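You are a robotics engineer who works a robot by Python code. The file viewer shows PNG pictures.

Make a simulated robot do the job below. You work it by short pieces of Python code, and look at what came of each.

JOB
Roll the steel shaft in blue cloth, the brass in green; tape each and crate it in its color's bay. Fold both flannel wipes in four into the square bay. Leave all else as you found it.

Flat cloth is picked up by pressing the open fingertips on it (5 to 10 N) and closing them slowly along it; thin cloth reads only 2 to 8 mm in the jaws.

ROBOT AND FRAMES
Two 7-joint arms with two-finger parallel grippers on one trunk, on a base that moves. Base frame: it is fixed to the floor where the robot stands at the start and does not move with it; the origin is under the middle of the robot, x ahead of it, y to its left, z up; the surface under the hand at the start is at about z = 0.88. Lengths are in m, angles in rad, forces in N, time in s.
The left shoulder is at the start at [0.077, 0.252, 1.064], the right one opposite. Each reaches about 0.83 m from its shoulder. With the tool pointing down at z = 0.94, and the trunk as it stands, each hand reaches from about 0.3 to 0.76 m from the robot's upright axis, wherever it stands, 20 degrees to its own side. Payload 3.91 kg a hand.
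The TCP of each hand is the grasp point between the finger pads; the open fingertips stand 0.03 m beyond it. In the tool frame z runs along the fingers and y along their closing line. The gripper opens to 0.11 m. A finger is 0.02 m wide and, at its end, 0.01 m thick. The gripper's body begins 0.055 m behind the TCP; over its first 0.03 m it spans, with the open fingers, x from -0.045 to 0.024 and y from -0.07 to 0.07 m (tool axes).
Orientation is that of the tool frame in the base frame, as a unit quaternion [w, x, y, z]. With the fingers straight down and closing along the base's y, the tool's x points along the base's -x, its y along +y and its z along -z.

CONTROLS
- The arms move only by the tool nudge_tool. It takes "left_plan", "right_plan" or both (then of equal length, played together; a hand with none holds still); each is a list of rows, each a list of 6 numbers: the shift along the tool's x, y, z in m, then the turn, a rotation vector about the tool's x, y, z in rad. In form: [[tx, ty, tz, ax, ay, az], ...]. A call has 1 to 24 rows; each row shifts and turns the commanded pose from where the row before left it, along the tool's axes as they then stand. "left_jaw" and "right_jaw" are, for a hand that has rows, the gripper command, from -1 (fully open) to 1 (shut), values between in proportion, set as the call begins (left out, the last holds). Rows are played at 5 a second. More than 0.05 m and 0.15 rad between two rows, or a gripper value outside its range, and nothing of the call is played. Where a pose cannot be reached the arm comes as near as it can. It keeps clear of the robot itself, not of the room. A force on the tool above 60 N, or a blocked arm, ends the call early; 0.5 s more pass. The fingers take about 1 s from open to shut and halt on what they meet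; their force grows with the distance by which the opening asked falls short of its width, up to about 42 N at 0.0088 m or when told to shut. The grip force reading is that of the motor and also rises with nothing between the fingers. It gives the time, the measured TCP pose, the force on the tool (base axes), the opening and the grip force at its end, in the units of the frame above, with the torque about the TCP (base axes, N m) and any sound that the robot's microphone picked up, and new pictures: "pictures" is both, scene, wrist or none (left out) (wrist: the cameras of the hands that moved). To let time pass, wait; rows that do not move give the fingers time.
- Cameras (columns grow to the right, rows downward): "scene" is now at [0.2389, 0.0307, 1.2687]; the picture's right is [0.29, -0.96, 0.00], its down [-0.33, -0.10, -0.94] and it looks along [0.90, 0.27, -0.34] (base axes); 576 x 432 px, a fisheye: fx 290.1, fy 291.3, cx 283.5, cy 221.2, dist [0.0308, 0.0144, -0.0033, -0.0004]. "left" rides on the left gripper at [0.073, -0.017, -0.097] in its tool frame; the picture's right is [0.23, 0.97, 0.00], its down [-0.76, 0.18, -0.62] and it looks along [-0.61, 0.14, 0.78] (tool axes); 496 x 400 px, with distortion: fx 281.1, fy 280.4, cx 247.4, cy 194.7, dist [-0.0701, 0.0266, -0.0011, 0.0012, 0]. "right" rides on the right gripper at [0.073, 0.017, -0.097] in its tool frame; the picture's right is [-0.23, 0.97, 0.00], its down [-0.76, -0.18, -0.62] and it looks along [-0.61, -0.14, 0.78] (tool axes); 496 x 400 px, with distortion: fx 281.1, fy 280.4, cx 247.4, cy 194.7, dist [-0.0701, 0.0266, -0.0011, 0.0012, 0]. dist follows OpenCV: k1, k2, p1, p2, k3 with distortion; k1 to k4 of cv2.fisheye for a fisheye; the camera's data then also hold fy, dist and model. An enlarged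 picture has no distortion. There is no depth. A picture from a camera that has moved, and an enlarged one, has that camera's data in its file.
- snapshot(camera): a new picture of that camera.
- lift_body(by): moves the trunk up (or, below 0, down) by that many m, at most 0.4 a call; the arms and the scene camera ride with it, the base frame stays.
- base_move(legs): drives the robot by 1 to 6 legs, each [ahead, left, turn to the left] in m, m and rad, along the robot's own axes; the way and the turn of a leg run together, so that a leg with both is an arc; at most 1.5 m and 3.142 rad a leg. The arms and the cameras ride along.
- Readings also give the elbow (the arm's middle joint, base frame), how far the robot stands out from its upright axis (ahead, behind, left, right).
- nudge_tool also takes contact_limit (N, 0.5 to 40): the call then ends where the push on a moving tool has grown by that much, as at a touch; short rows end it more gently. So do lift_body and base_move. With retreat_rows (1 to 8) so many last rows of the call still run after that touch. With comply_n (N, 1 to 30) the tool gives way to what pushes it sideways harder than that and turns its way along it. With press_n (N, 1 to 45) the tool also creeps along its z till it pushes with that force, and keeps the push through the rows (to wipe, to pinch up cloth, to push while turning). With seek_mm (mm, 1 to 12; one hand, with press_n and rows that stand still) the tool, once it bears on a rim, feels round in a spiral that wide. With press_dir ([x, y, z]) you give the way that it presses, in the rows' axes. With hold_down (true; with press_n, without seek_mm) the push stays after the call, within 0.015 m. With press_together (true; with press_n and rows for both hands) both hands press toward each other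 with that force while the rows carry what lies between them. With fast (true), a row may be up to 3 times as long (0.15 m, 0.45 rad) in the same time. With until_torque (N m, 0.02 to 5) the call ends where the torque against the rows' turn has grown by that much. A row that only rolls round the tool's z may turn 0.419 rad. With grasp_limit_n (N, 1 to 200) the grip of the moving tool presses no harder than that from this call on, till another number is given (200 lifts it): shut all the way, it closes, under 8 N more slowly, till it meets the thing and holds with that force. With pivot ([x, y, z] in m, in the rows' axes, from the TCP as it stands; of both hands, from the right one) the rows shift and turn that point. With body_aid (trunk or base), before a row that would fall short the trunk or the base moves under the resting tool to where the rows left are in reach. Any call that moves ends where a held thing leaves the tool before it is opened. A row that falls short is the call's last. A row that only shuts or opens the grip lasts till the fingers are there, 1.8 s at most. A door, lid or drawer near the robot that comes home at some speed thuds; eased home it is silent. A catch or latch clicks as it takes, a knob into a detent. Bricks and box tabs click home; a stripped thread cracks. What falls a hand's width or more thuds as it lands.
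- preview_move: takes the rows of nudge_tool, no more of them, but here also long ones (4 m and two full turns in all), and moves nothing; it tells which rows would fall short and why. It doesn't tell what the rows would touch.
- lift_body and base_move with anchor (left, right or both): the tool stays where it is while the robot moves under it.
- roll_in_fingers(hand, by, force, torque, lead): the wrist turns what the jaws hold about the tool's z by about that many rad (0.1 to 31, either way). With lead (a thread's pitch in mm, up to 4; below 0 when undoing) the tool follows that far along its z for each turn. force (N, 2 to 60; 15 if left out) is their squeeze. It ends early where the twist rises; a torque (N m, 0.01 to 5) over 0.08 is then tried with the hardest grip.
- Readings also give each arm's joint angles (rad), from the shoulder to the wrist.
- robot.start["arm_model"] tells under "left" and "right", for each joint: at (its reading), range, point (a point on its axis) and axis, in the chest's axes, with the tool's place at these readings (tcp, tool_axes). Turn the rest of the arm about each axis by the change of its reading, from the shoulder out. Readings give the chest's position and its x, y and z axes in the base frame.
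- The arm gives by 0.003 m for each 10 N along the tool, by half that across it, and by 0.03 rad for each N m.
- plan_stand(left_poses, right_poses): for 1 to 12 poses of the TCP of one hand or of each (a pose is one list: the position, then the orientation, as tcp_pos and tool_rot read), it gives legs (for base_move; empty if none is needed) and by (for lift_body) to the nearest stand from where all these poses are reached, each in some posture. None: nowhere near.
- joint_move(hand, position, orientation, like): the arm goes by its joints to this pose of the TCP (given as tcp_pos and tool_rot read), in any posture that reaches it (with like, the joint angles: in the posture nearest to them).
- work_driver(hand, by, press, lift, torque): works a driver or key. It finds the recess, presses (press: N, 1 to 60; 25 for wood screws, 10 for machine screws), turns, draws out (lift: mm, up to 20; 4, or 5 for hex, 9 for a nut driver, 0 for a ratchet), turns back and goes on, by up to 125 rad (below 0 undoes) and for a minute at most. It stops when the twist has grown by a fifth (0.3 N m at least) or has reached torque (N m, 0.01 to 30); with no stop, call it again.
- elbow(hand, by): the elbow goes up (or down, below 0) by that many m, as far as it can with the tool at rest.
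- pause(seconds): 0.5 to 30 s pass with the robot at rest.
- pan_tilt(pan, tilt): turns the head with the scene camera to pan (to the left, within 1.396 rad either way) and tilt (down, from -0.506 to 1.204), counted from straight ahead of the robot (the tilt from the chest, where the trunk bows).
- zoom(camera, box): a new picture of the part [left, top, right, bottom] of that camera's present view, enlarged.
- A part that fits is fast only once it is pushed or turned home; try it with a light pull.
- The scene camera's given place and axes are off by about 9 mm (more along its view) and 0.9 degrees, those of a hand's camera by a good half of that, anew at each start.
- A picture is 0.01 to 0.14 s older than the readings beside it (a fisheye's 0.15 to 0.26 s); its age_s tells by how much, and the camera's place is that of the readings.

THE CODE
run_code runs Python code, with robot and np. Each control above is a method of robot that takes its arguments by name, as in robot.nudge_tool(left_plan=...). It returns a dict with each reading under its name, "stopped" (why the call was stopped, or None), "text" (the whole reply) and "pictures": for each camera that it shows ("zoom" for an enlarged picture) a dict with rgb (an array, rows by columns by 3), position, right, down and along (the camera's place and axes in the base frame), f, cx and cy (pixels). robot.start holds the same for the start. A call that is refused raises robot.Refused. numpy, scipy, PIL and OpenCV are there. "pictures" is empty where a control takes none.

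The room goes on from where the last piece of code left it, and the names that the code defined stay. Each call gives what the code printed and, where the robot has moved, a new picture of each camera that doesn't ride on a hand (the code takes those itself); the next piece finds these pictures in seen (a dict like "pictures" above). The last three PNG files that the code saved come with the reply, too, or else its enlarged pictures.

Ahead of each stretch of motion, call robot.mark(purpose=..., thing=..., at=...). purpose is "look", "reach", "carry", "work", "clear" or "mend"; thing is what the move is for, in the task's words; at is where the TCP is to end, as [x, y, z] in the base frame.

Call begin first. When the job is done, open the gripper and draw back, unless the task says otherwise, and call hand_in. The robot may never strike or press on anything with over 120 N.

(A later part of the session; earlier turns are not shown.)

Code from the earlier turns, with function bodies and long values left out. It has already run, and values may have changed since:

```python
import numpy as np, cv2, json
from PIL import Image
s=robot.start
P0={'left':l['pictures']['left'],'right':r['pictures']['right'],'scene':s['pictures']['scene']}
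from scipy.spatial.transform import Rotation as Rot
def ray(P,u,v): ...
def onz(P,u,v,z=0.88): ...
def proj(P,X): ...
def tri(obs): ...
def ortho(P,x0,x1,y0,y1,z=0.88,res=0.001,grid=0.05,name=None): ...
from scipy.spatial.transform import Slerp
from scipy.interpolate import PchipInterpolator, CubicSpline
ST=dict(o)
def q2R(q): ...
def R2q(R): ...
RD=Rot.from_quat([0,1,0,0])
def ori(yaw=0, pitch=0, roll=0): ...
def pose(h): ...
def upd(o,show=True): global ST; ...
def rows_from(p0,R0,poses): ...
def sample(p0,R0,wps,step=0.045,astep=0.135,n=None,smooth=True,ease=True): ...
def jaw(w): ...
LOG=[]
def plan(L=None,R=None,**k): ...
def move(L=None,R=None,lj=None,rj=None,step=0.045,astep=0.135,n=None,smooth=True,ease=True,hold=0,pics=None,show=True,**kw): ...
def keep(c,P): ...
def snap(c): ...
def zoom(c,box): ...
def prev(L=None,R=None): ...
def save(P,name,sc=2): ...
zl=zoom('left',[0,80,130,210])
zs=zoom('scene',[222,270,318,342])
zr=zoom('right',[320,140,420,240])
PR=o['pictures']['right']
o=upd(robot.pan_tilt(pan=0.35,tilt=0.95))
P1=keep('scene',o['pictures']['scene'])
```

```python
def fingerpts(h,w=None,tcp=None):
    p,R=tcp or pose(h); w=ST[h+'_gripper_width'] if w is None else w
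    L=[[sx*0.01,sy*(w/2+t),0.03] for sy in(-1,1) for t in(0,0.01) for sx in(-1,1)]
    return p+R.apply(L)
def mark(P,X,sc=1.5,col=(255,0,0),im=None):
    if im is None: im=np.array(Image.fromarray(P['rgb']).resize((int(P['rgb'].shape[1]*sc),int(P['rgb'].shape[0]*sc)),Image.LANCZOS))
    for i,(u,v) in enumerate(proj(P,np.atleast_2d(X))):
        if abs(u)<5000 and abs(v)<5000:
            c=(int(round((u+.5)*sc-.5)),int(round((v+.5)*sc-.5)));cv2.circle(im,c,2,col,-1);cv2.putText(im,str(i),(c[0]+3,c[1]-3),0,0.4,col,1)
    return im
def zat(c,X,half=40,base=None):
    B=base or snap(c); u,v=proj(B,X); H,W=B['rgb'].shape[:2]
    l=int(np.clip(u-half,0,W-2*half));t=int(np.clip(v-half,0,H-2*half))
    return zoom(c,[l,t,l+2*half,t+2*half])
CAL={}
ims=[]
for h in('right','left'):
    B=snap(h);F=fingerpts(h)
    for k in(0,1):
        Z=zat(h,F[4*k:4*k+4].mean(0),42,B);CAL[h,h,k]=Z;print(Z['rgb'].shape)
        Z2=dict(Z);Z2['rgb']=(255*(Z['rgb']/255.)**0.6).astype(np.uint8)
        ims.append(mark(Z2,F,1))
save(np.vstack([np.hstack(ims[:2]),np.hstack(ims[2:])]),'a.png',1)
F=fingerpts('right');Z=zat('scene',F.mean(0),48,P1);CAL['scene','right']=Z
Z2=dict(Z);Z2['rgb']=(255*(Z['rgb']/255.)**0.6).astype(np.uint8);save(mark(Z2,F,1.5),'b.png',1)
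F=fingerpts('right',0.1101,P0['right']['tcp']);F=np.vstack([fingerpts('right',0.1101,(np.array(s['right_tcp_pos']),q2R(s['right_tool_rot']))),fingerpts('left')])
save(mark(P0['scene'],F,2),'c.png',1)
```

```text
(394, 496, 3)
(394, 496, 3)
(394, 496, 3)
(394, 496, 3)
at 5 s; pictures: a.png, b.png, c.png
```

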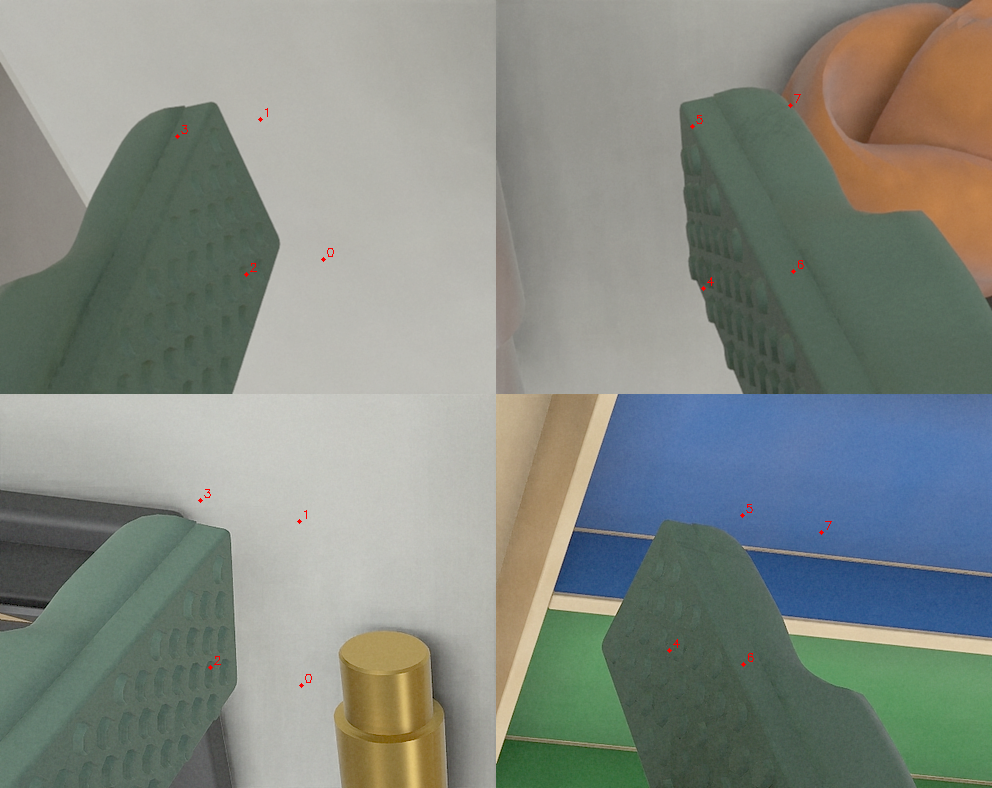

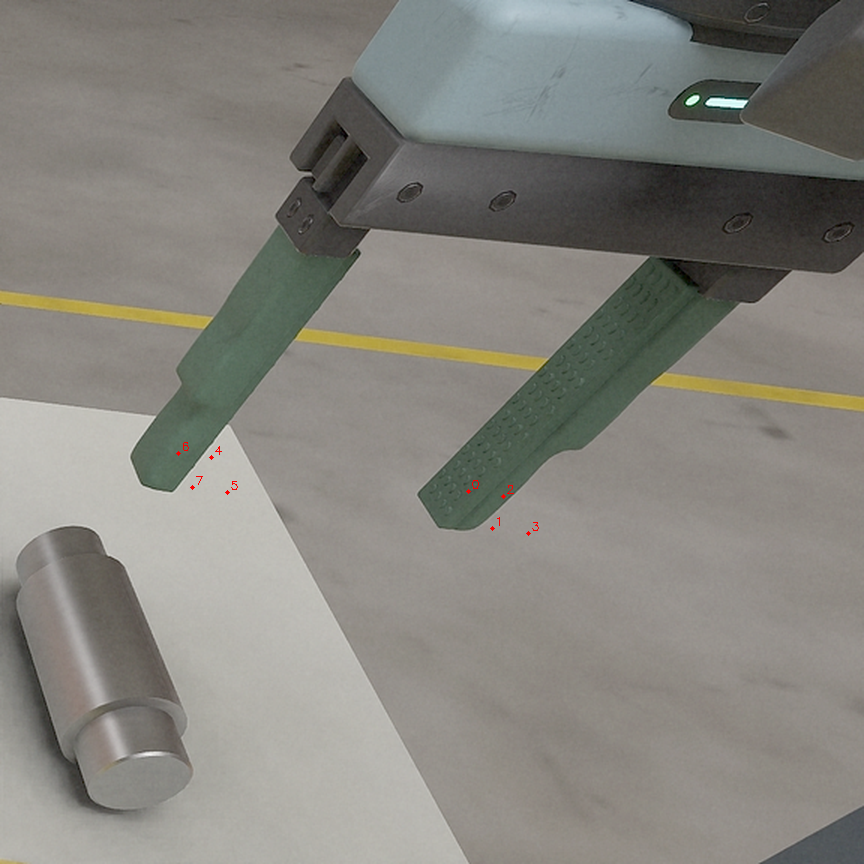

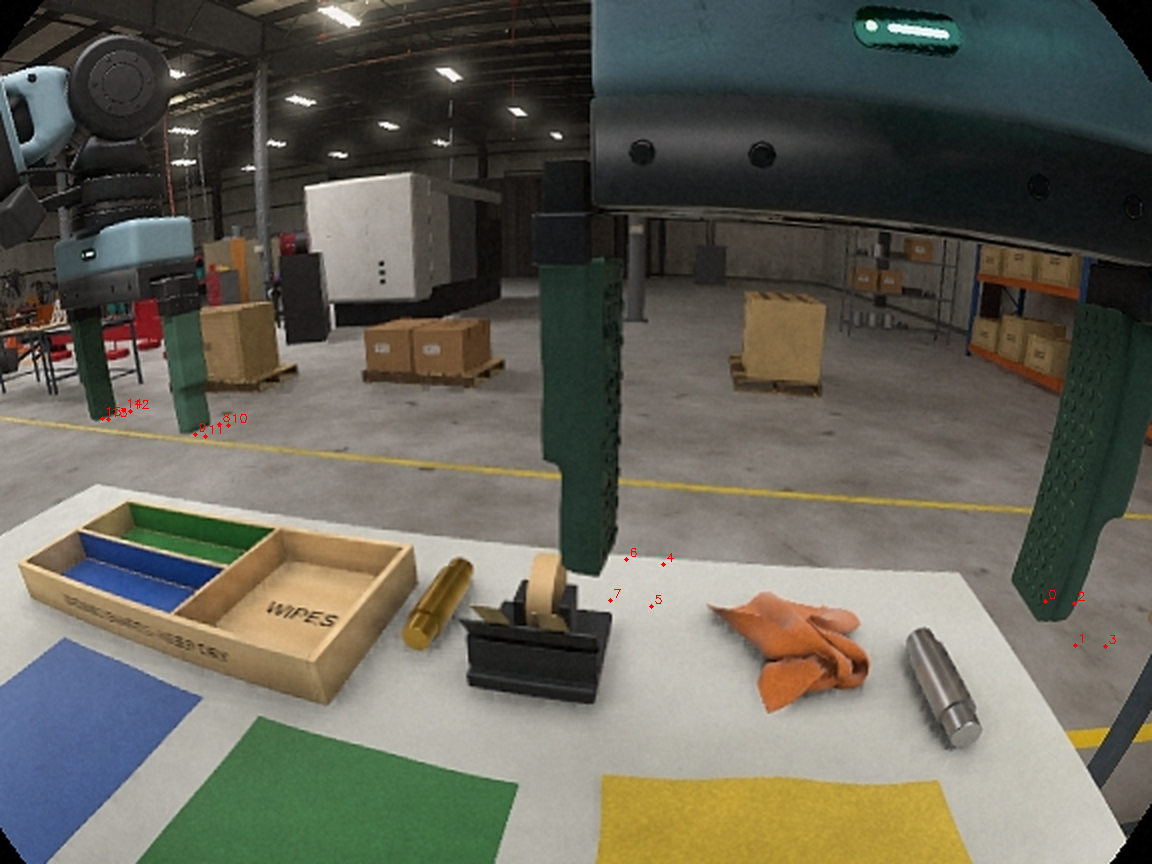

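```python
from scipy.optimize import least_squares
OFF={c:np.zeros(6) for c in('scene','left','right')}
def cor(P,off=None,ex=None):
    if P.get('cor'): return P
    o_=OFF[P['cam']] if off is None else off
    M=np.array([P['right'],P['down'],P['along']]).T
    U,_,Vt=np.linalg.svd(M);M=U@Vt
    Q=dict(P);Q['position']=np.array(P['position'])+M@o_[:3];M=M@Rot.from_rotvec(o_[3:]).as_matrix()
    if ex is not None: Q['position']=Q['position']+ex[:3];M=Rot.from_rotvec(ex[3:]).as_matrix()@M
    Q['right'],Q['down'],Q['along']=M.T;Q['cor']=True
    return Q
def un(uv,sc): return (np.array(uv,float)+.5)/sc-.5
obs=[]  # (P, pose id, name, uv)
def add(P,pid,sc,**k):
    for n,uv in k.items(): obs.append((P,pid,n,un(uv,sc)))
add(P0['left'],'L0',2,GFL=(468,123),GFR=(99,77),BFR=(567,135),BFL=(889,186),YFL=(17,100),CTNR=(372,190),CBNR=(386,166),CTFR=(373,432),CTFL=(903,478),OL=(14,367))
add(P0['right'],'R0',2,YFL=(637,271),YFR=(345,361),YNR=(149,41),ON=(512,388),OL=(596,478))
add(P0['scene'],'S0',2,BFL=(65,637),BFR=(203,697),GFL=(259,715),GFR=(518,784),YFL=(602,775),YFR=(940,781),CTNR=(313,663),CBNR=(327,703),CTFR=(414,546),CTFL=(128,502),CTNL=(18,561),OL=(707,603),ON=(769,712))
add(P1,'S1',2,BFL=(90,297),BFR=(231,316),GFL=(287,322),GFR=(543,364),GNL=(131,556),GNR=(429,675),YFL=(626,360),YFR=(948,421),YNL=(533,726),YNR=(987,781),CTNR=(340,256),CBNR=(353,302),CTFR=(438,146),CTFL=(138,155),CTNL=(34,241),OL=(740,214),ON=(793,322))
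add(PR,'R1',2,ON=(941,63))
add(zl,'L0',1.5,T1R=(8,181),T1L=(110,192),T2R=(218,205),T2L=(320,214),OL=(103,469))
add(zs,'S1',1.5) 
add(zs,'S0',1.5,T2L=(124,387),T2R=(255,402),T1L=(397,418),T1R=(533,433))
fobs=[] # (P,pid of camera,pid of hand,X,uv)
FR=fingerpts('right');FL=fingerpts('left');FR0=fingerpts('right',0.1101,(np.array(s['right_tcp_pos']),q2R(s['right_tool_rot'])))
fobs+=[(CAL['right','right',0],'R1','R1',FR[1],(216,102)),(CAL['right','right',0],'R1','R1',FR[0],(280,243)),(CAL['right','right',1],'R1','R1',FR[5],(185,103))]
fobs+=[(CAL['left','left',0],'L0','L0',FL[1],(230,136)),(CAL['left','left',0],'L0','L0',FL[0],(237,298)),(CAL['left','left',1],'L0','L0',FL[5],(169,126)),(CAL['left','left',1],'L0','L0',FL[4],(106,256))]
fobs+=[(CAL['scene','right'],'S1','R1',FR[0],un((417,495),1.5)),(CAL['scene','right'],'S1','R1',FR[1],un((441,528),1.5)),(CAL['scene','right'],'S1','R1',FR[5],un((175,490),1.5))]
fobs+=[(P0['scene'],'S0','R0',FR0[0],un((1012,580),2)),(P0['scene'],'S0','R0',FR0[1],un((1038,620),2)),(P0['scene'],'S0','R0',FR0[5],un((600,574),2))]
fobs+=[(P0['right'],'R0','R0',FR0[0],un((298,371),2)),(P0['right'],'R0','R0',FR0[1],un((268,313),2)),(P0['right'],'R0','R0',FR0[5],un((712,221),2))]
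def BA(flat,zt=(0.88,0.004)):
    names=sorted({o_[2] for o_ in obs});pids=sorted({o_[1] for o_ in obs}|{f[1] for f in fobs}|{f[2] for f in fobs});cams=['scene','left','right']
    X0=[]
    for n in names:
        oo=[(P,*uv) for P,_,m,uv in obs if m==n]
        X0.append(onz(*oo[0]) if n in flat or len(oo)<2 else tri(oo)[0])
    x0=np.r_[np.zeros(18+6*len(pids)),zt[0],np.ravel(X0)]
    def unp(x): return {c:x[6*i:6*i+6] for i,c in enumerate(cams)},{p:x[18+6*i:24+6*i] for i,p in enumerate(pids)},x[18+6*len(pids)],dict(zip(names,x[19+6*len(pids):].reshape(-1,3)))
    def res(x):
        O,E,z,X=unp(x);r=[]
        for P,pid,n,uv in obs: r+=list((proj(cor(P,O[P['cam']],E[pid]),X[n])-uv)/(max(0.6,P['f']*0.001)))
        for P,pid,hid,Xf,uv in fobs:
            if pid==hid: r+=list((proj(cor(P,O[P['cam']]),Xf)-uv)/(P['f']*0.003))
            else: r+=list((proj(cor(P,O[P['cam']],E[pid]),Xf+E[hid][:3])-uv)/(P['f']*0.003))
        for c in cams: r+=list(O[c]/(np.array([.006,.006,.009,.011,.011,.011])*(1 if c=='scene' else .6)))
        for p in pids: r+=list(E[p]/(np.array([.001]*3+[.002]*3) if p[0]=='S' else np.array([.002]*3+[.004]*3)))
        r+=[(z-zt[0])/zt[1]]+[(X[n][2]-z)/0.001 for n in names if n in flat]
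        return np.array(r)
    sol=least_squares(res,x0,loss='soft_l1',x_scale=0.005);O,E,z,X=unp(sol.x)
    print('rms',np.sqrt(np.mean(sol.fun**2)),'max',np.abs(sol.fun).max(),'z',z)
    return O,E,z,X
FLAT={'GFL','GFR','GNL','GNR','BFL','BFR','YFL','YFR','YNL','YNR','CBNR'}
O,E,zt,X=BA(FLAT)
for d in(O,E,X):
    for k,v in d.items(): print(k,v)
OFF.update(O)
```

```text
rms 0.6363501138554383 max 2.531206167598915 z 0.8816524268442402
scene [ 0.0125  0.0047 -0.0027  0.0065  0.0016  0.0029]
left [ 0.0079 -0.0002 -0.0018  0.0013  0.0012 -0.0002]
right [ 0.0023  0.0006  0.0056 -0.0026  0.0057 -0.0045]
L0 [-0.002   0.0012 -0.0018 -0.0012  0.0016  0.0035]
R0 [ 0.0006  0.0001  0.0019 -0.0006  0.0012  0.0003]
R1 [-0.0005 -0.0012  0.0004  0.0024 -0.0021 -0.0008]
S0 [-0.0002  0.0002 -0.0011  0.0001  0.0009 -0.0005]
S1 [ 0.0006 -0.0003  0.0006  0.0003 -0.001   0.0005]
BFL [0.4476 0.7007 0.8815]
BFR [0.4715 0.4542 0.8816]
CBNR [0.5215 0.3339 0.8821]
CTFL [0.6862 0.8689 0.9295]
CTFR [0.7352 0.3542 0.9332]
CTNL [0.4759 0.861  0.9293]
CTNR [0.5209 0.3325 0.9345]
GFL [0.4801 0.385  0.8815]
GFR [0.5035 0.1386 0.8821]
GNL [0.234  0.3617 0.8817]
GNR [0.2575 0.1142 0.8817]
OL [0.7674 0.0211 0.8952]
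ON [ 0.6327 -0.0494  0.8805]
T1L [0.5686 0.1466 1.0032]
T1R [0.5711 0.1229 1.0034]
T2L [0.5636 0.196  1.0025]
T2R [0.5662 0.1719 1.003 ]
YFL [0.5312 0.0789 0.8814]
YFR [ 0.5669 -0.1966  0.8817]
YNL [0.2525 0.048  0.8817]
YNR [ 0.2884 -0.2291  0.8816]
at 5 s; pictures: none, as the robot has not moved
```

```python
TY=5.5; RT=Rot.from_euler('z',TY,degrees=True); ZT=0.8812
def W(a,b,z): return RT.apply([a,b,z])          # bench frame -> base frame
def T(X): return RT.inv().apply(X)
def oT(yaw=0,pitch=0,roll=0): return RT*ori(yaw,pitch,roll)
def oo(yaw,pitch=0,roll=0):
    # hand yawed first, then leaned in bench axes: pitch>0 fingers point ahead, roll>0 fingers point left
    return RT*Rot.from_euler('y',-pitch,degrees=True)*Rot.from_euler('x',roll,degrees=True)*ori(yaw)
def top(P,a0,a1,b0,b1,z=ZT,res=0.0005,grid=0.02,name=None,gam=1):
    P=cor(P);xs=np.arange(a1,a0,-res);ys=np.arange(b1,b0,-res)
    X=np.stack(list(np.meshgrid(xs,ys,indexing='ij'))+[np.full((len(xs),len(ys)),z)],-1)
    X=RT.apply(X.reshape(-1,3)).reshape(X.shape);uv=proj(P,X).astype(np.float32)
    im=cv2.remap(np.ascontiguousarray(P['rgb']),uv[...,0],uv[...,1],cv2.INTER_CUBIC)
    if gam!=1: im=(255*(im/255.)**gam).astype(np.uint8)
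    if grid:
        ov=im.copy()
        for x in np.arange(np.ceil(a0/grid)*grid,a1,grid):
            i=int(round((a1-x)/res));cv2.line(ov,(0,i),(im.shape[1],i),(255,255,255),1)
            for m in(im,ov):cv2.putText(m,'%.2f'%x,(2,i-2),0,0.4,(255,0,0),1)
        for y in np.arange(np.ceil(b0/grid)*grid,b1,grid):
            j=int(round((b1-y)/res));cv2.line(ov,(j,0),(j,im.shape[0]),(255,255,255),1)
            for m in(im,ov):cv2.putText(m,'%.2f'%y,(j+2,12),0,0.35,(255,0,0),1)
        im=cv2.addWeighted(im,0.75,ov,0.25,0)
    if name: Image.fromarray(im).save(name)
    return im
for k,v in X.items(): print(k,T(v))
Zs=zoom('right',[170,10,330,210])
a=top(Zs,0.54,0.78,-0.34,-0.22,z=ZT+0.017,res=0.0003);b=top(CAL['scene','right'],0.54,0.78,-0.34,-0.22,z=ZT+0.017,res=0.0003)
Zb=zoom('left',[120,120,220,230]);c=top(Zb,0.6,0.84,0.16,0.28,z=ZT+0.017,res=0.0003)
save(np.hstack([a,b,c]),'a.png',1)
AM=s['arm_model']
def fk(h,q):
    m=AM[h];R=np.eye(3);t=np.zeros(3);pts=[];ax=[]
    for i in range(7):
        p=R@np.array(m['point'][i])+t;a=R@np.array(m['axis'][i]);a/=np.linalg.norm(a);pts.append(p);ax.append(a)
        Q=Rot.from_rotvec(a*(q[i]-m['at'][i])).as_matrix();R=Q@R;t=Q@(t-p)+p
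    return R@np.array(m['tcp'])+t,R@np.array(m['tool_axes']).T,np.array(pts),np.array(ax)
def chest(): return np.array(ST['chest position']),np.array(ST['chest axes']).T
cp,cR=chest();p,R,pts,ax=fk('right',ST['right_joint angles']);print(cp+cR@p,ST['right_tcp_pos'],ST['right_joint angles']);print(cp+pts@cR.T, ST['right_elbow'],ST['stands out'])
```

```text
BFL [0.5127 0.6546 0.8815]
BFR [0.5128 0.4069 0.8816]
CBNR [0.5511 0.2823 0.8821]
CTFL [0.7663 0.7992 0.9295]
CTFR [0.7658 0.2821 0.9332]
CTNL [0.5562 0.8114 0.9293]
CTNR [0.5504 0.281  0.9345]
GFL [0.5148 0.3372 0.8815]
GFR [0.5145 0.0897 0.8821]
GNL [0.2676 0.3376 0.8817]
GNR [0.2673 0.089  0.8817]
OL [ 0.7659 -0.0525  0.8952]
ON [ 0.6251 -0.1098  0.8805]
T1L [0.58   0.0914 1.0032]
T1R [0.5802 0.0676 1.0034]
T2L [0.5798 0.141  1.0025]
T2R [0.5801 0.1169 1.003 ]
YFL [0.5363 0.0277 0.8814]
YFR [ 0.5454 -0.25    0.8817]
YNL [0.2559 0.0236 0.8817]
YNR [ 0.2651 -0.2557  0.8816]
[ 0.6501 -0.2194  1.0187] [0.6502, -0.2197, 1.0196] [2.384, 0.415, -1.58, 0.983, -1.431, 1.778, -2.648]
[[ 0.0766 -0.1819  1.0637]
 [ 0.0766 -0.2519  1.0637]
 [ 0.1652 -0.2922  1.0864]
 [ 0.3834 -0.3586  1.1423]
 [ 0.4794 -0.331   1.1664]
 [ 0.6504 -0.2187  1.2088]
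 [ 0.6502 -0.2188  1.1538]] [0.383, -0.3591, 1.1431] [0.7, 0.31, 0.55, 0.43]
at 5 s; pictures: a.png
```

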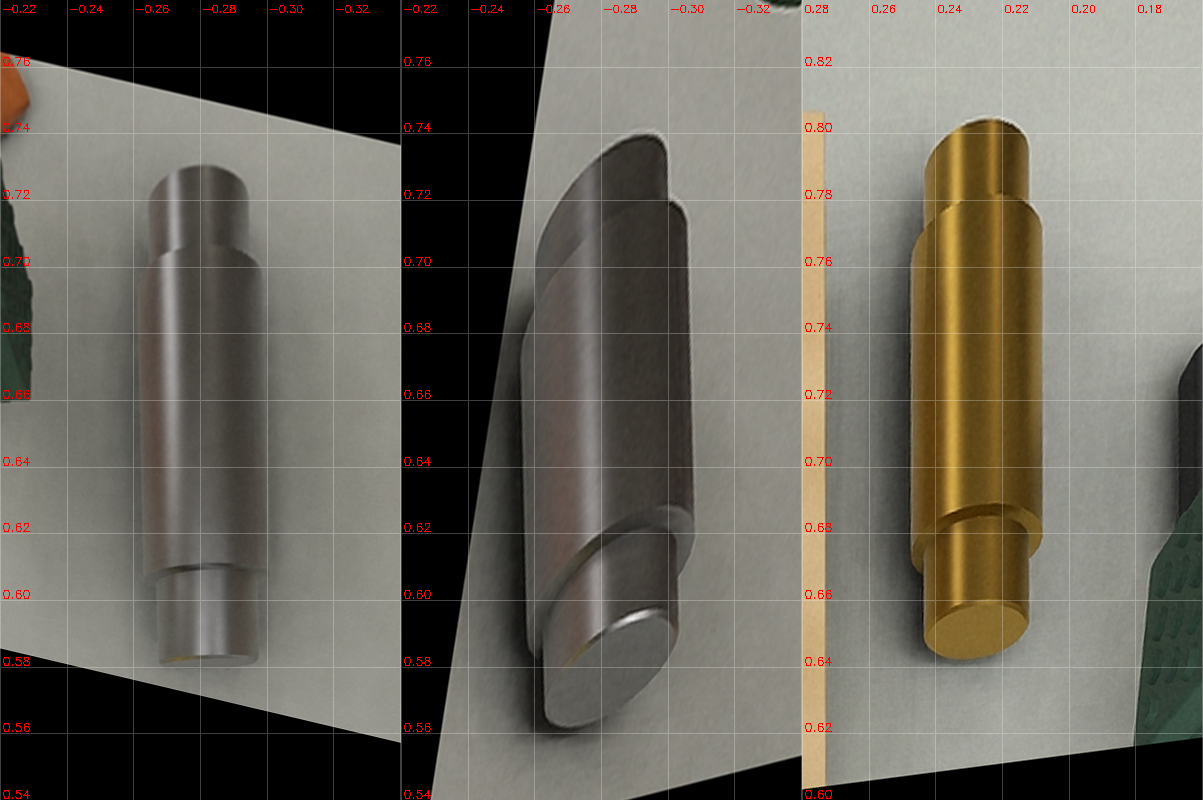

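```python
LIM=np.array(AM['left']['range'])
def rodr(a,t):
    K=np.array([[0,-a[2],a[1]],[a[2],0,-a[0]],[-a[1],a[0],0]]);return np.eye(3)+np.sin(t)*K+(1-np.cos(t))*K@K
AMn={h:(np.array(AM[h]['point']),np.array(AM[h]['axis'])/np.linalg.norm(AM[h]['axis'],axis=1)[:,None],np.array(AM[h]['at']),np.array(AM[h]['tcp']),Rot.from_matrix(np.array(AM[h]['tool_axes']).T).as_matrix()) for h in AM}
def fk(h,q):
    Pn,An,at,tc,ta=AMn[h];R=np.eye(3);t=np.zeros(3);pts=np.zeros((7,3));ax=np.zeros((7,3))
    for i in range(7):
        p=R@Pn[i]+t;a=R@An[i];pts[i]=p;ax[i]=a;Q=rodr(a,q[i]-at[i]);R=Q@R;t=Q@(t-p)+p
    return R@tc+t,R@ta,pts,ax
def chest_at(a,b,hd=TY,dz=0,dx=0):
    Rz=Rot.from_euler('z',hd,degrees=True);c0=np.array([0.058+dx,0,1.0742+dz]);R0=np.array(s['chest axes']).T
    return W(a,b,0)+Rz.apply(c0),Rz.as_matrix()@R0
def ik(h,q,p,R,ch,it=40,null=0.03):
    cp,cR=ch;pt=cR.T@(np.array(p)-cp);Rt=cR.T@R.as_matrix();q=np.array(q,float);mid=LIM.mean(1);hw=(LIM[:,1]-LIM[:,0])/2
    for k in range(it):
        x,M,pts,ax=fk(h,q);e=np.r_[pt-x,0.2*cv2.Rodrigues(Rt@M.T)[0].ravel()]
        if np.linalg.norm(e)<3e-4 and k>2:break
        J=np.vstack([np.cross(ax,x-pts).T,0.2*ax.T]);Ji=J.T@np.linalg.inv(J@J.T+2e-4*np.eye(6))
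        g=-((q-mid)/hw)**7*null*10*(k<it-10);dq=Ji@e+(np.eye(7)-Ji@J)@g
        q=np.clip(q+dq*min(1,0.4/(np.abs(dq).max()+1e-9)),LIM[:,0]+.03,LIM[:,1]-.03)
    return q,np.linalg.norm(e),cp+pts[3]@cR.T
def track(h,q,wps,ch,verbose=True):
    x,M,_,_=fk(h,q);p=ch[0]+ch[1]@x;R=Rot.from_matrix(ch[1]@M);out=[]
    for w in wps:
        worst=0
        for pp,RR in sample(p,R,[w[:2]],ease=False,step=0.04,astep=0.2):
            q,e,el=ik(h,q,pp,RR,ch,it=16);worst=max(worst,e)
        p,R=np.array(w[0]),w[1];out.append(worst)
        if verbose: print(h,w[2] if len(w)>2 else '',q.round(2),'err %.3f'%worst,'marg %.2f'%np.minimum(q-LIM[:,0],LIM[:,1]-q).min(),'elb',T(el).round(2))
    return q,out
for ab,bb in((-0.10,0.37),(-0.12,0.50)):
  ch=chest_at(ab,bb);print('stand',ab,bb)
  q,_=track('right',ST['right_joint angles'],[(W(0.45,0.53,1.0),oo(-60),'way'),(W(0.36,0.53,0.91),oo(-90),'place'),(W(0.33,0.47,0.98),oo(-180),'way'),(W(0.29,0.46,0.91),oo(-270),'pinch'),(W(0.39,0.46,0.95),oo(-270,-45),'flap'),(W(0.35,0.5,1.0),oo(-180,30),'way'),(W(0.35,0.53,0.94),oo(-180,65),'plate'),(W(0.5,0.53,0.91),oo(-180,65),'plate2')],ch)
  q,_=track('left',ST['left_joint angles'],[(W(0.29,0.60,0.91),oo(-90),'pinch'),(W(0.39,0.60,0.95),oo(-90,-45),'flap'),(W(0.35,0.5,1.0),oo(-180,30),'way'),(W(0.35,0.53,0.94),oo(-180,65),'plate'),(W(0.5,0.53,0.91),oo(-180,65),'plate2')],ch)
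```

```text
stand -0.1 0.37
right way [ 2.42 -0.37 -1.66  0.45 -1.27  1.7  -1.15] err 0.070 marg 0.03 elb [0.26 0.27 1.14]
right place [ 2.32 -0.26 -1.69  1.18 -1.34  1.49 -0.15] err 0.008 marg 0.15 elb [0.28 0.23 1.12]
right way [ 2.47 -0.05 -1.62  1.49 -1.23  1.53  1.53] err 0.000 marg 0.35 elb [0.29 0.16 1.17]
right pinch [ 2.85 -0.19 -2.13  1.71 -0.79  0.95  2.97] err 0.005 marg 0.03 elb [0.23 0.2  1.26]
right flap [ 2.23 -0.37 -1.99  0.24 -0.57  1.98  2.39] err 0.068 marg 0.03 elb [0.27 0.26 1.08]
right way [ 2.55 -0.14 -1.64  1.62 -1.67  1.52  1.77] err 0.067 marg 0.26 elb [0.27 0.19 1.2 ]
right plate [ 2.46 -0.36 -1.89  1.73 -2.3   1.71  2.17] err 0.000 marg 0.04 elb [0.26 0.26 1.15]
right plate2 [ 2.28 -0.3  -1.97  1.29 -2.48  1.36  1.9 ] err 0.000 marg 0.10 elb [0.28 0.24 1.1 ]
left pinch [-0.31  2.26  0.9   2.3   1.83 -1.23 -0.35] err 0.000 marg 0.22 elb [0.16 0.86 1.2 ]
left flap [-0.74  2.54  1.17  1.28  2.38 -1.98 -0.83] err 0.031 marg 0.03 elb [0.26 0.79 1.13]
left way [-0.45  2.48  1.35  2.28  1.46 -1.4  -1.51] err 0.032 marg 0.09 elb [0.22 0.8  1.21]
left plate [-0.67  2.47  1.03  2.48  0.39 -1.68 -1.08] err 0.055 marg 0.03 elb [0.24 0.81 1.14]
left plate2 [-0.78  2.49  1.06  2.1   0.33 -1.26 -1.26] err 0.004 marg 0.08 elb [0.25 0.8  1.11]
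stand -0.12 0.5
right way [ 2.46 -0.   -1.71  1.05 -1.22  1.61 -1.05] err 0.000 marg 0.39 elb [0.27 0.28 1.17]
right place [ 2.37  0.13 -1.75  1.57 -1.33  1.42 -0.17] err 0.000 marg 0.53 elb [0.28 0.23 1.14]
right way [ 2.47  0.33 -1.64  1.79 -1.25  1.54  1.44] err 0.000 marg 0.47 elb [0.26 0.17 1.17]
right pinch [ 2.7   0.27 -2.05  1.99 -1.15  1.11  2.97] err 0.018 marg 0.03 elb [0.24 0.18 1.22]
right flap [ 2.36  0.   -2.04  0.85 -0.54  1.96  2.38] err 0.000 marg 0.04 elb [0.28 0.27 1.13]
right way [ 2.54  0.26 -1.65  1.97 -1.72  1.51  1.72] err 0.000 marg 0.43 elb [0.26 0.19 1.19]
right plate [ 2.48  0.   -1.96  2.13 -2.42  1.72  2.23] err 0.000 marg 0.29 elb [0.27 0.28 1.17]
right plate2 [ 2.36  0.06 -2.05  1.68 -2.57  1.33  1.99] err 0.000 marg 0.30 elb [0.28 0.26 1.13]
left pinch [-0.69  2.54  1.34  2.11  1.78 -1.38 -0.06] err 0.021 marg 0.03 elb [0.23 0.92 1.15]
left flap [-0.9   2.54  1.43  1.16  2.34 -1.98 -0.58] err 0.150 marg 0.03 elb [0.24 0.92 1.09]
left way [-0.63  2.54  1.52  2.05  1.4  -1.55 -1.37] err 0.167 marg 0.03 elb [0.23 0.92 1.17]
left plate [-1.02  2.54  1.42  2.37  0.42 -1.98 -1.23] err 0.153 marg 0.03 elb [0.25 0.92 1.06]
left plate2 [-1.08  2.54  1.42  1.9   0.32 -1.5  -1.45] err 0.158 marg 0.03 elb [0.24 0.92 1.04]
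at 5 s; pictures: none, as the robot has not moved
```

```python
rng=np.random.default_rng(0)
def sols(h,p,R,ch,n=30):
    out=[]
    for i in range(n):
        q,e,el=ik(h,rng.uniform(LIM[:,0],LIM[:,1]),p,R,ch,it=70)
        if e<0.002 and not any(np.abs(q-o_[1]).max()<0.6 for o_ in out): out.append((np.minimum(q-LIM[:,0],LIM[:,1]-q).min(),q,T(el)))
    out.sort(key=lambda x:-x[0])
    for m,q,el in out: print('   %.2f'%m,q.round(2),el.round(2))
    return out
ch=chest_at(-0.12,0.53)
for nm,p,R in(('pinch',W(0.29,0.60,0.91),oo(-90)),('pinch in',W(0.29,0.60,0.91),oo(90)),('flap',W(0.39,0.60,0.95),oo(-90,-35)),('plate',W(0.35,0.53,0.94),oo(-180,65)),('down',W(0.4,0.6,0.91),oo(0))):
    print(nm);sols('left',p,R,ch)
```

```text
pinch
pinch in
   0.46 [ 2.41  0.46 -1.75  2.05 -1.38  1.41 -0.02] [0.26 0.9  1.14]
flap
   0.15 [ 2.34  0.19 -1.83  1.11 -0.81  1.86  2.5 ] [0.28 0.82 1.13]
   0.08 [ 2.26  0.21 -1.67  1.12  2.22 -1.93 -0.58] [0.28 0.82 1.1 ]
plate
   0.29 [ 2.59  0.04 -2.06  2.22  0.75 -1.64 -0.81] [0.26 0.77 1.2 ]
   0.25 [ 2.43  0.11 -1.94  2.22 -2.49  1.76  2.18] [0.28 0.79 1.15]
   0.12 [ 0.85 -0.28 -0.81  2.22  2.4   1.65  0.4 ] [0.06 0.67 0.77]
   0.08 [ 1.21 -0.01 -1.03  2.22 -0.44 -1.92 -2.34] [0.17 0.75 0.81]
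down
   0.48 [ 2.48  0.35 -1.93  1.63  1.89 -1.33  1.19] [0.26 0.87 1.16]
   0.27 [ 2.07  0.38 -1.39  1.63 -1.62  1.74 -1.9 ] [0.27 0.88 1.05]
at 5 s; pictures: none, as the robot has not moved
```

```python
g=W(0.652,-0.281,0.917)
robot.mark(purpose='reach',thing='steel shaft',at=list(g))
o=move(R=[(W(0.648,-0.281,0.965),oo(1)),(g,oo(1))],rj=jaw(0.06),step=0.03,pics='wrist')
save(o['pictures']['right'],'a.png')
o=upd(robot.nudge_tool(right_plan=[[0]*6],right_jaw=1))
if 0.03<o['right_gripper_width']<0.042:
    e=W(0.42,-0.13,1.03)
    robot.mark(purpose='carry',thing='steel shaft',at=list(e))
    o=move(R=[(W(0.645,-0.278,0.98),oo(0)),(W(0.56,-0.21,1.03),oo(-40)),(e,oo(-90-5.5))],pics='wrist')
    save(o['pictures']['right'],'b.png');print(o['right_joint angles'],o['right_moment'])
```

```text
t 6.5 stop: None
  left [0.4582 0.3895 1.1979] z [ 0.01  0.01 -1.  ] y [0.   1.   0.01] F [-0.4, 0.1, 0.1] w 0.1101 g 0.1
  right [ 0.6747 -0.2163  0.945 ] z [ 0.02 -0.05 -1.  ] y [-0.11  0.99 -0.05] F [-0.2, -1.0, 49.8] w 0.0605 g 0.9
  > right joints allow a turn about the tool's z of: [5.76, -0.175]
t 7.5 stop: None
  left [0.4629 0.3878 1.1977] z [ 0.    0.01 -1.  ] y [0.   1.   0.01] F [0.0, -0.3, 0.2] w 0.1101 g 0.2
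  right [ 0.6769 -0.2172  0.9171] z [-0.  0. -1.] y [-0.12  0.99  0.  ] F [-0.1, 0.2, 0.0] w 0.0 g 32.5
  > right joints allow a turn about the tool's z of: [5.76, -0.175]
at 7 s; pictures: scene, a.png
```

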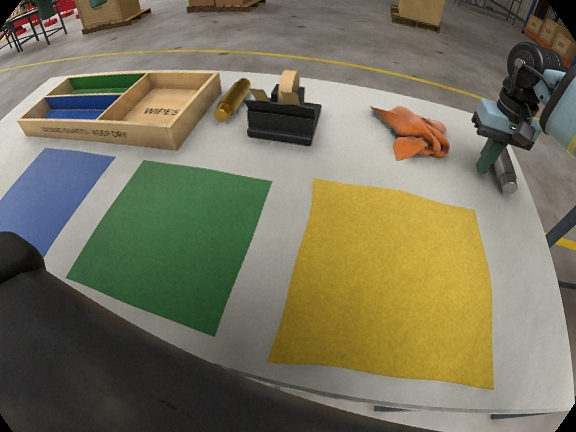

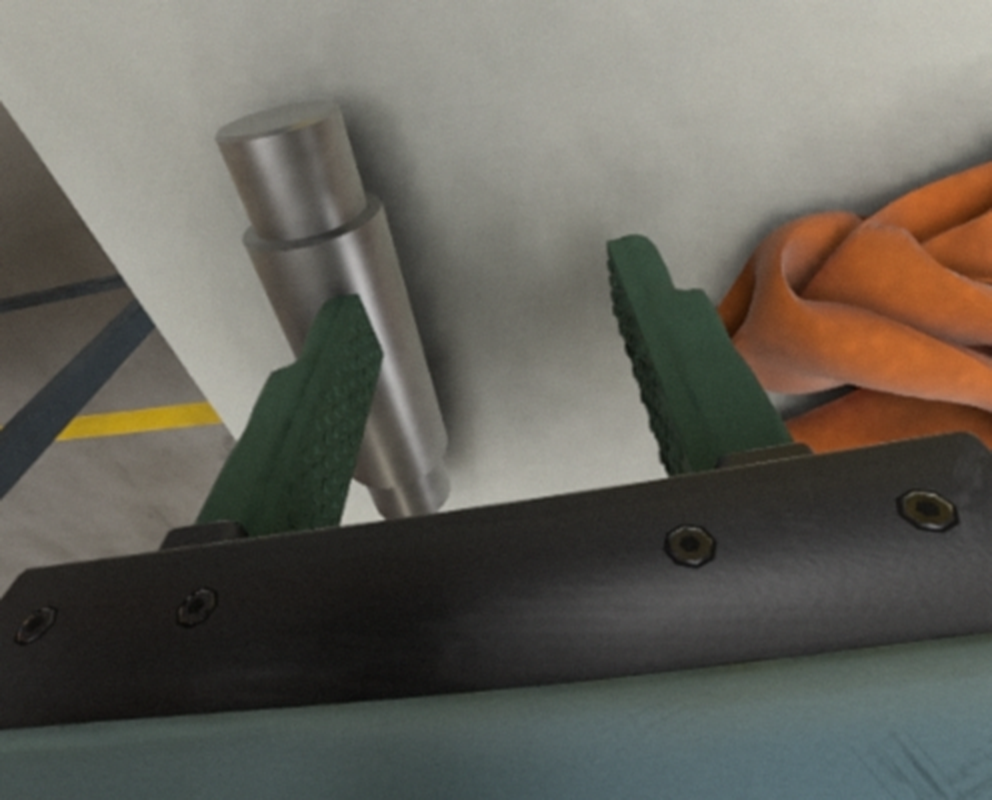

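```python
Pa=[P for P in LOG if P['cam']=='right'][-1]
Pb=snap('right');Sb=snap('scene');Zc=zoom('scene',[450,110,550,210])
a=top(Pa,0.54,0.78,-0.40,-0.22,z=ZT+0.018,res=0.0004);b=top(Pb,0.54,0.78,-0.40,-0.22,z=ZT+0.018,res=0.0004);c=top(Zc,0.54,0.78,-0.40,-0.22,z=ZT+0.018,res=0.0004)
save(np.hstack([a,b,c]),'a.png',1);save(Pb,'b.png');save(Zc,'c.png',1.5)
print(T(pose('right')[0]),Pa['tcp'][0],Pa['position'],Pa['age_s'],ST['right_joint angles'])
print(np.array(rows_from(*PR['tcp'],sample(*PR['tcp'],[(W(0.648,-0.281,0.965),oo(1)),(g,oo(1))],step=0.03))))
```

```text
[ 0.653  -0.2811  0.9171] [ 0.6747 -0.2163  0.945 ] [ 0.5987 -0.2038  1.04  ] 0.036 [2.234, 0.374, -1.642, 0.902, -1.473, 1.602, -2.733]
[[-0.0068  0.      0.012  -0.0009 -0.0005 -0.0058]
 [-0.0109 -0.      0.0248 -0.0018 -0.001  -0.0116]
 [-0.0053 -0.      0.0256 -0.0012 -0.0007 -0.0081]
 [-0.0026 -0.      0.0266  0.      0.      0.    ]
 [-0.0004 -0.      0.0136  0.      0.      0.    ]]
at 7 s; pictures: a.png, b.png, c.png
```

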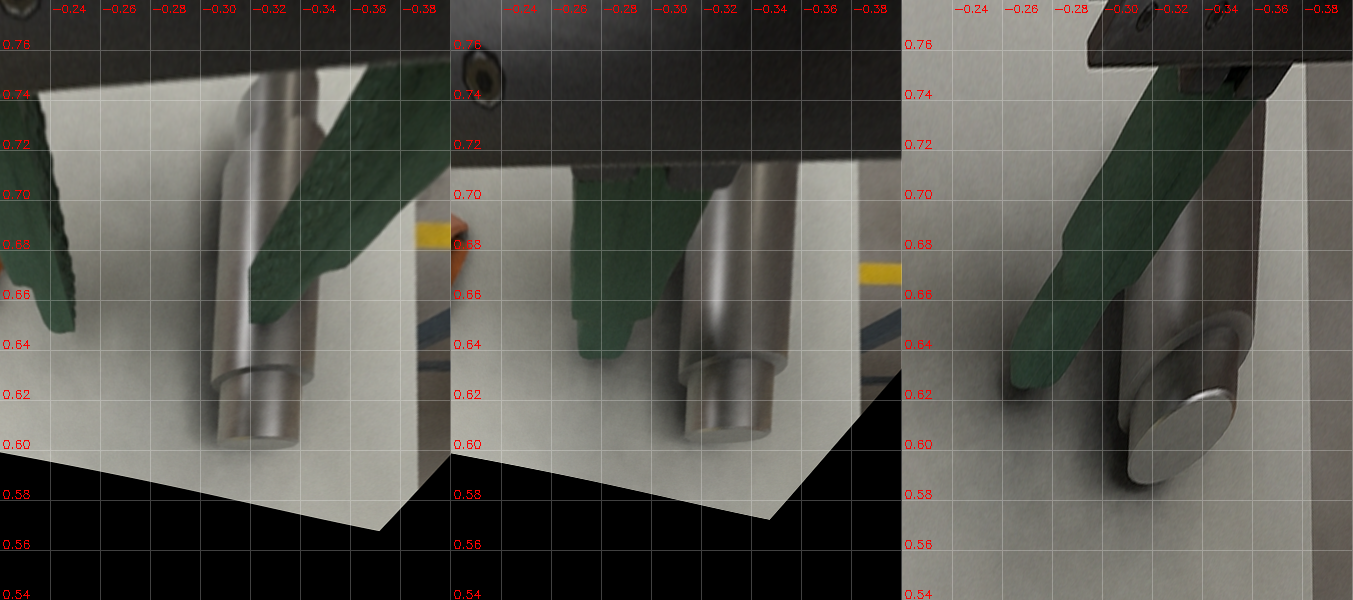

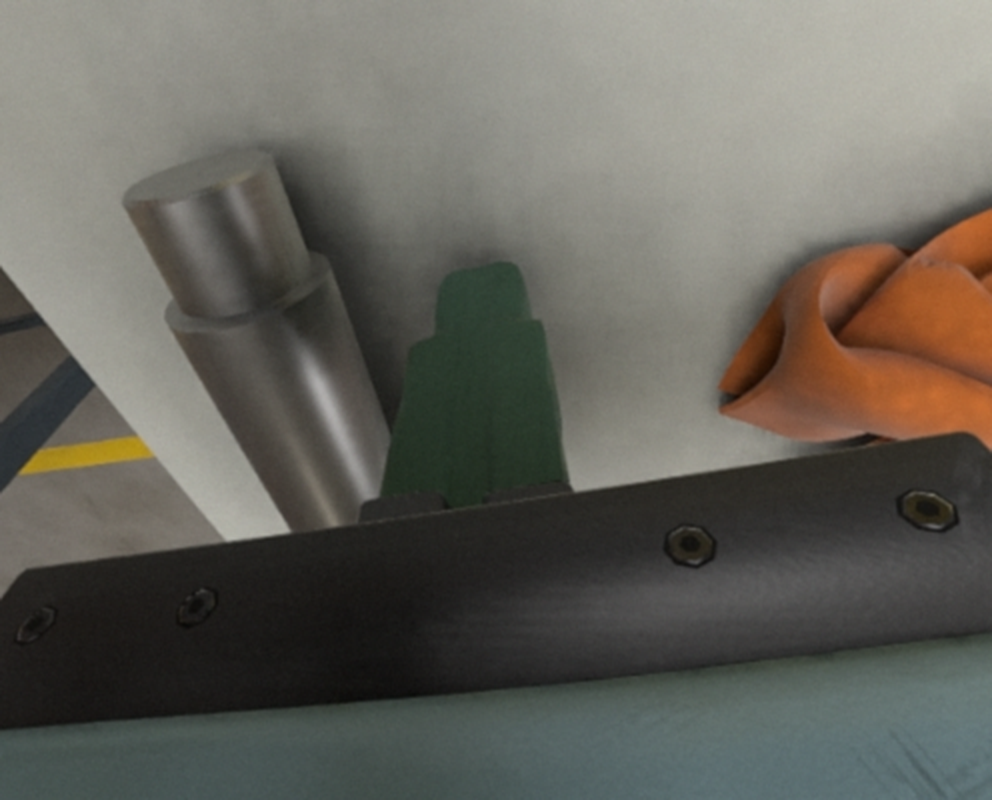

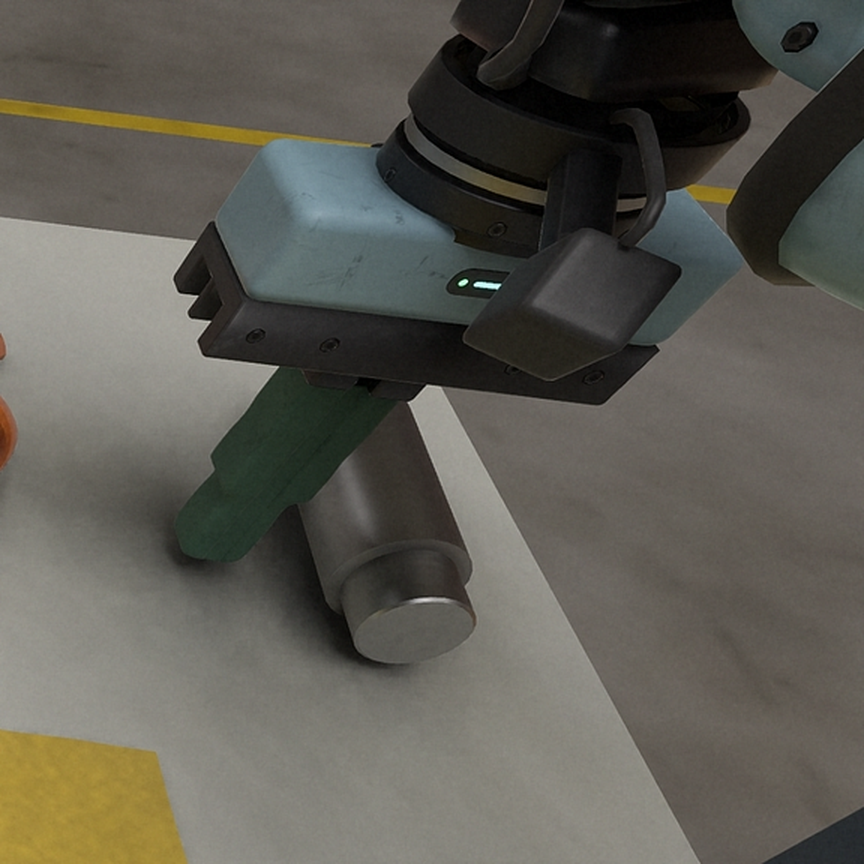

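```python
g=W(0.676,-0.3155,0.917)
robot.mark(purpose='mend',thing='steel shaft',at=list(g))
o=move(R=[(W(0.658,-0.282,0.958),oo(0))],step=0.03,show=False)
o=move(R=[(W(0.668,-0.30,0.972),oo(-1.5)),(W(0.676,-0.3155,0.965),oo(-2.5))],rj=jaw(0.065),step=0.015,pics='wrist')
Pb=o['pictures']['right'];save(Pb,'b.png');top(Pb,0.54,0.78,-0.40,-0.22,z=ZT+0.018,res=0.0004,name='a.png');print(T(pose('right')[0]))
```

```text
t 9.7 stop: None
  left [0.4623 0.3882 1.1978] z [ 0.01  0.01 -1.  ] y [0.   1.   0.01] F [-0.5, 0.0, 0.1] w 0.1101 g 0.0
  right [ 0.7021 -0.249   0.9653] z [ 0. -0. -1.] y [-0.06  1.   -0.  ] F [-0.4, 0.0, -0.4] w 0.0654 g 0.1
  > right joints allow a turn about the tool's z of: [5.934, 0.0]
[ 0.675  -0.3151  0.9653]
at 10 s; pictures: scene, b.png, a.png
```

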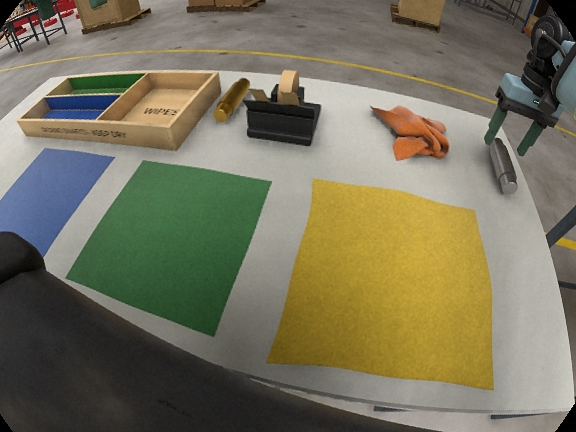

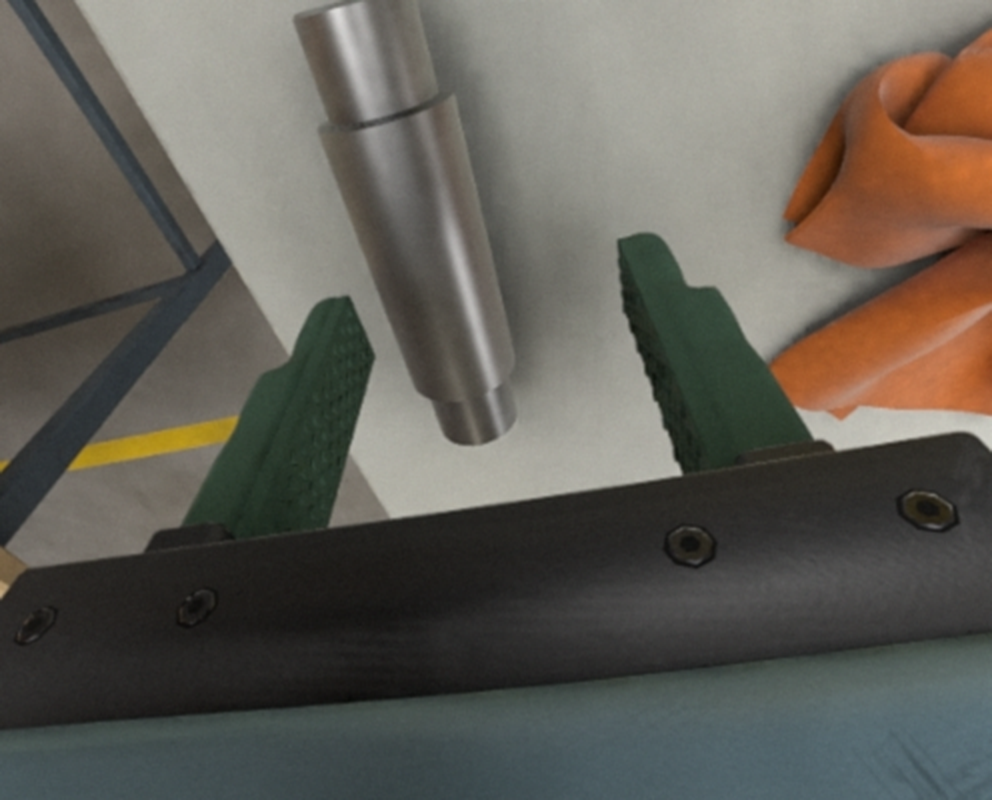

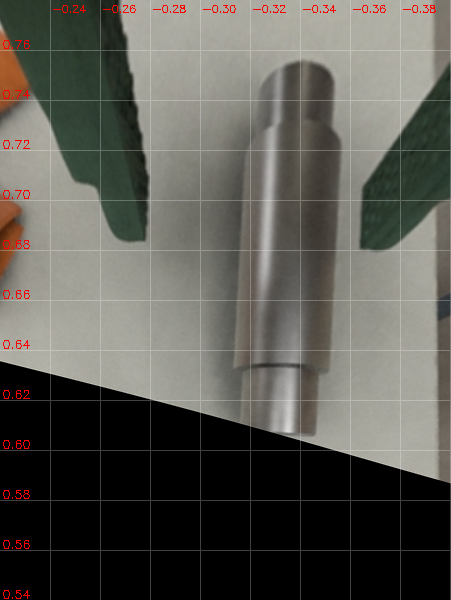

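```python
g=W(0.677,-0.335,0.917)
robot.mark(purpose='reach',thing='steel shaft',at=list(g))
prev(R=[(W(0.677,-0.335,0.955),oo(-3)),(g,oo(-3))])
o=move(R=[(W(0.677,-0.333,0.957),oo(-3)),(g,oo(-3))],step=0.015,contact_limit=8,pics='wrist')
Pb=o['pictures']['right'];save(Pb,'b.png');print(T(pose('right')[0]))
if not o['stopped'] and np.linalg.norm(pose('right')[0]-g)<0.004:
    o=upd(robot.nudge_tool(right_plan=[[0]*6],right_jaw=1,pictures='wrist'));save(o['pictures']['right'],'a.png')
```

```text
every row is in reach
t 12.4 stop: None
  left [0.4625 0.3881 1.1977] z [ 0.    0.01 -1.  ] y [0.   1.   0.01] F [-0.5, -0.2, 0.0] w 0.1101 g 0.0
  right [ 0.7068 -0.2691  0.9165] z [ 0. -0. -1.] y [-0.05  1.   -0.  ] F [-0.1, 0.3, 0.2] w 0.0654 g 0.1
  > right joints allow a turn about the tool's z of: [5.934, 0.0]
[ 0.6778 -0.3356  0.9165]
t 13.4 stop: None
  left [0.4624 0.3881 1.1977] z [ 0.    0.01 -1.  ] y [0.   1.   0.01] F [-0.4, -0.2, 0.2] w 0.1101 g 0.1
  right [ 0.7067 -0.2694  0.9164] z [ 0. -0. -1.] y [-0.05  1.   -0.  ] F [0.0, 0.1, 0.3] w 0.0382 g 41.5
  > right joints allow a turn about the tool's z of: [5.934, 0.0]
at 13 s; pictures: scene, b.png, a.png
```

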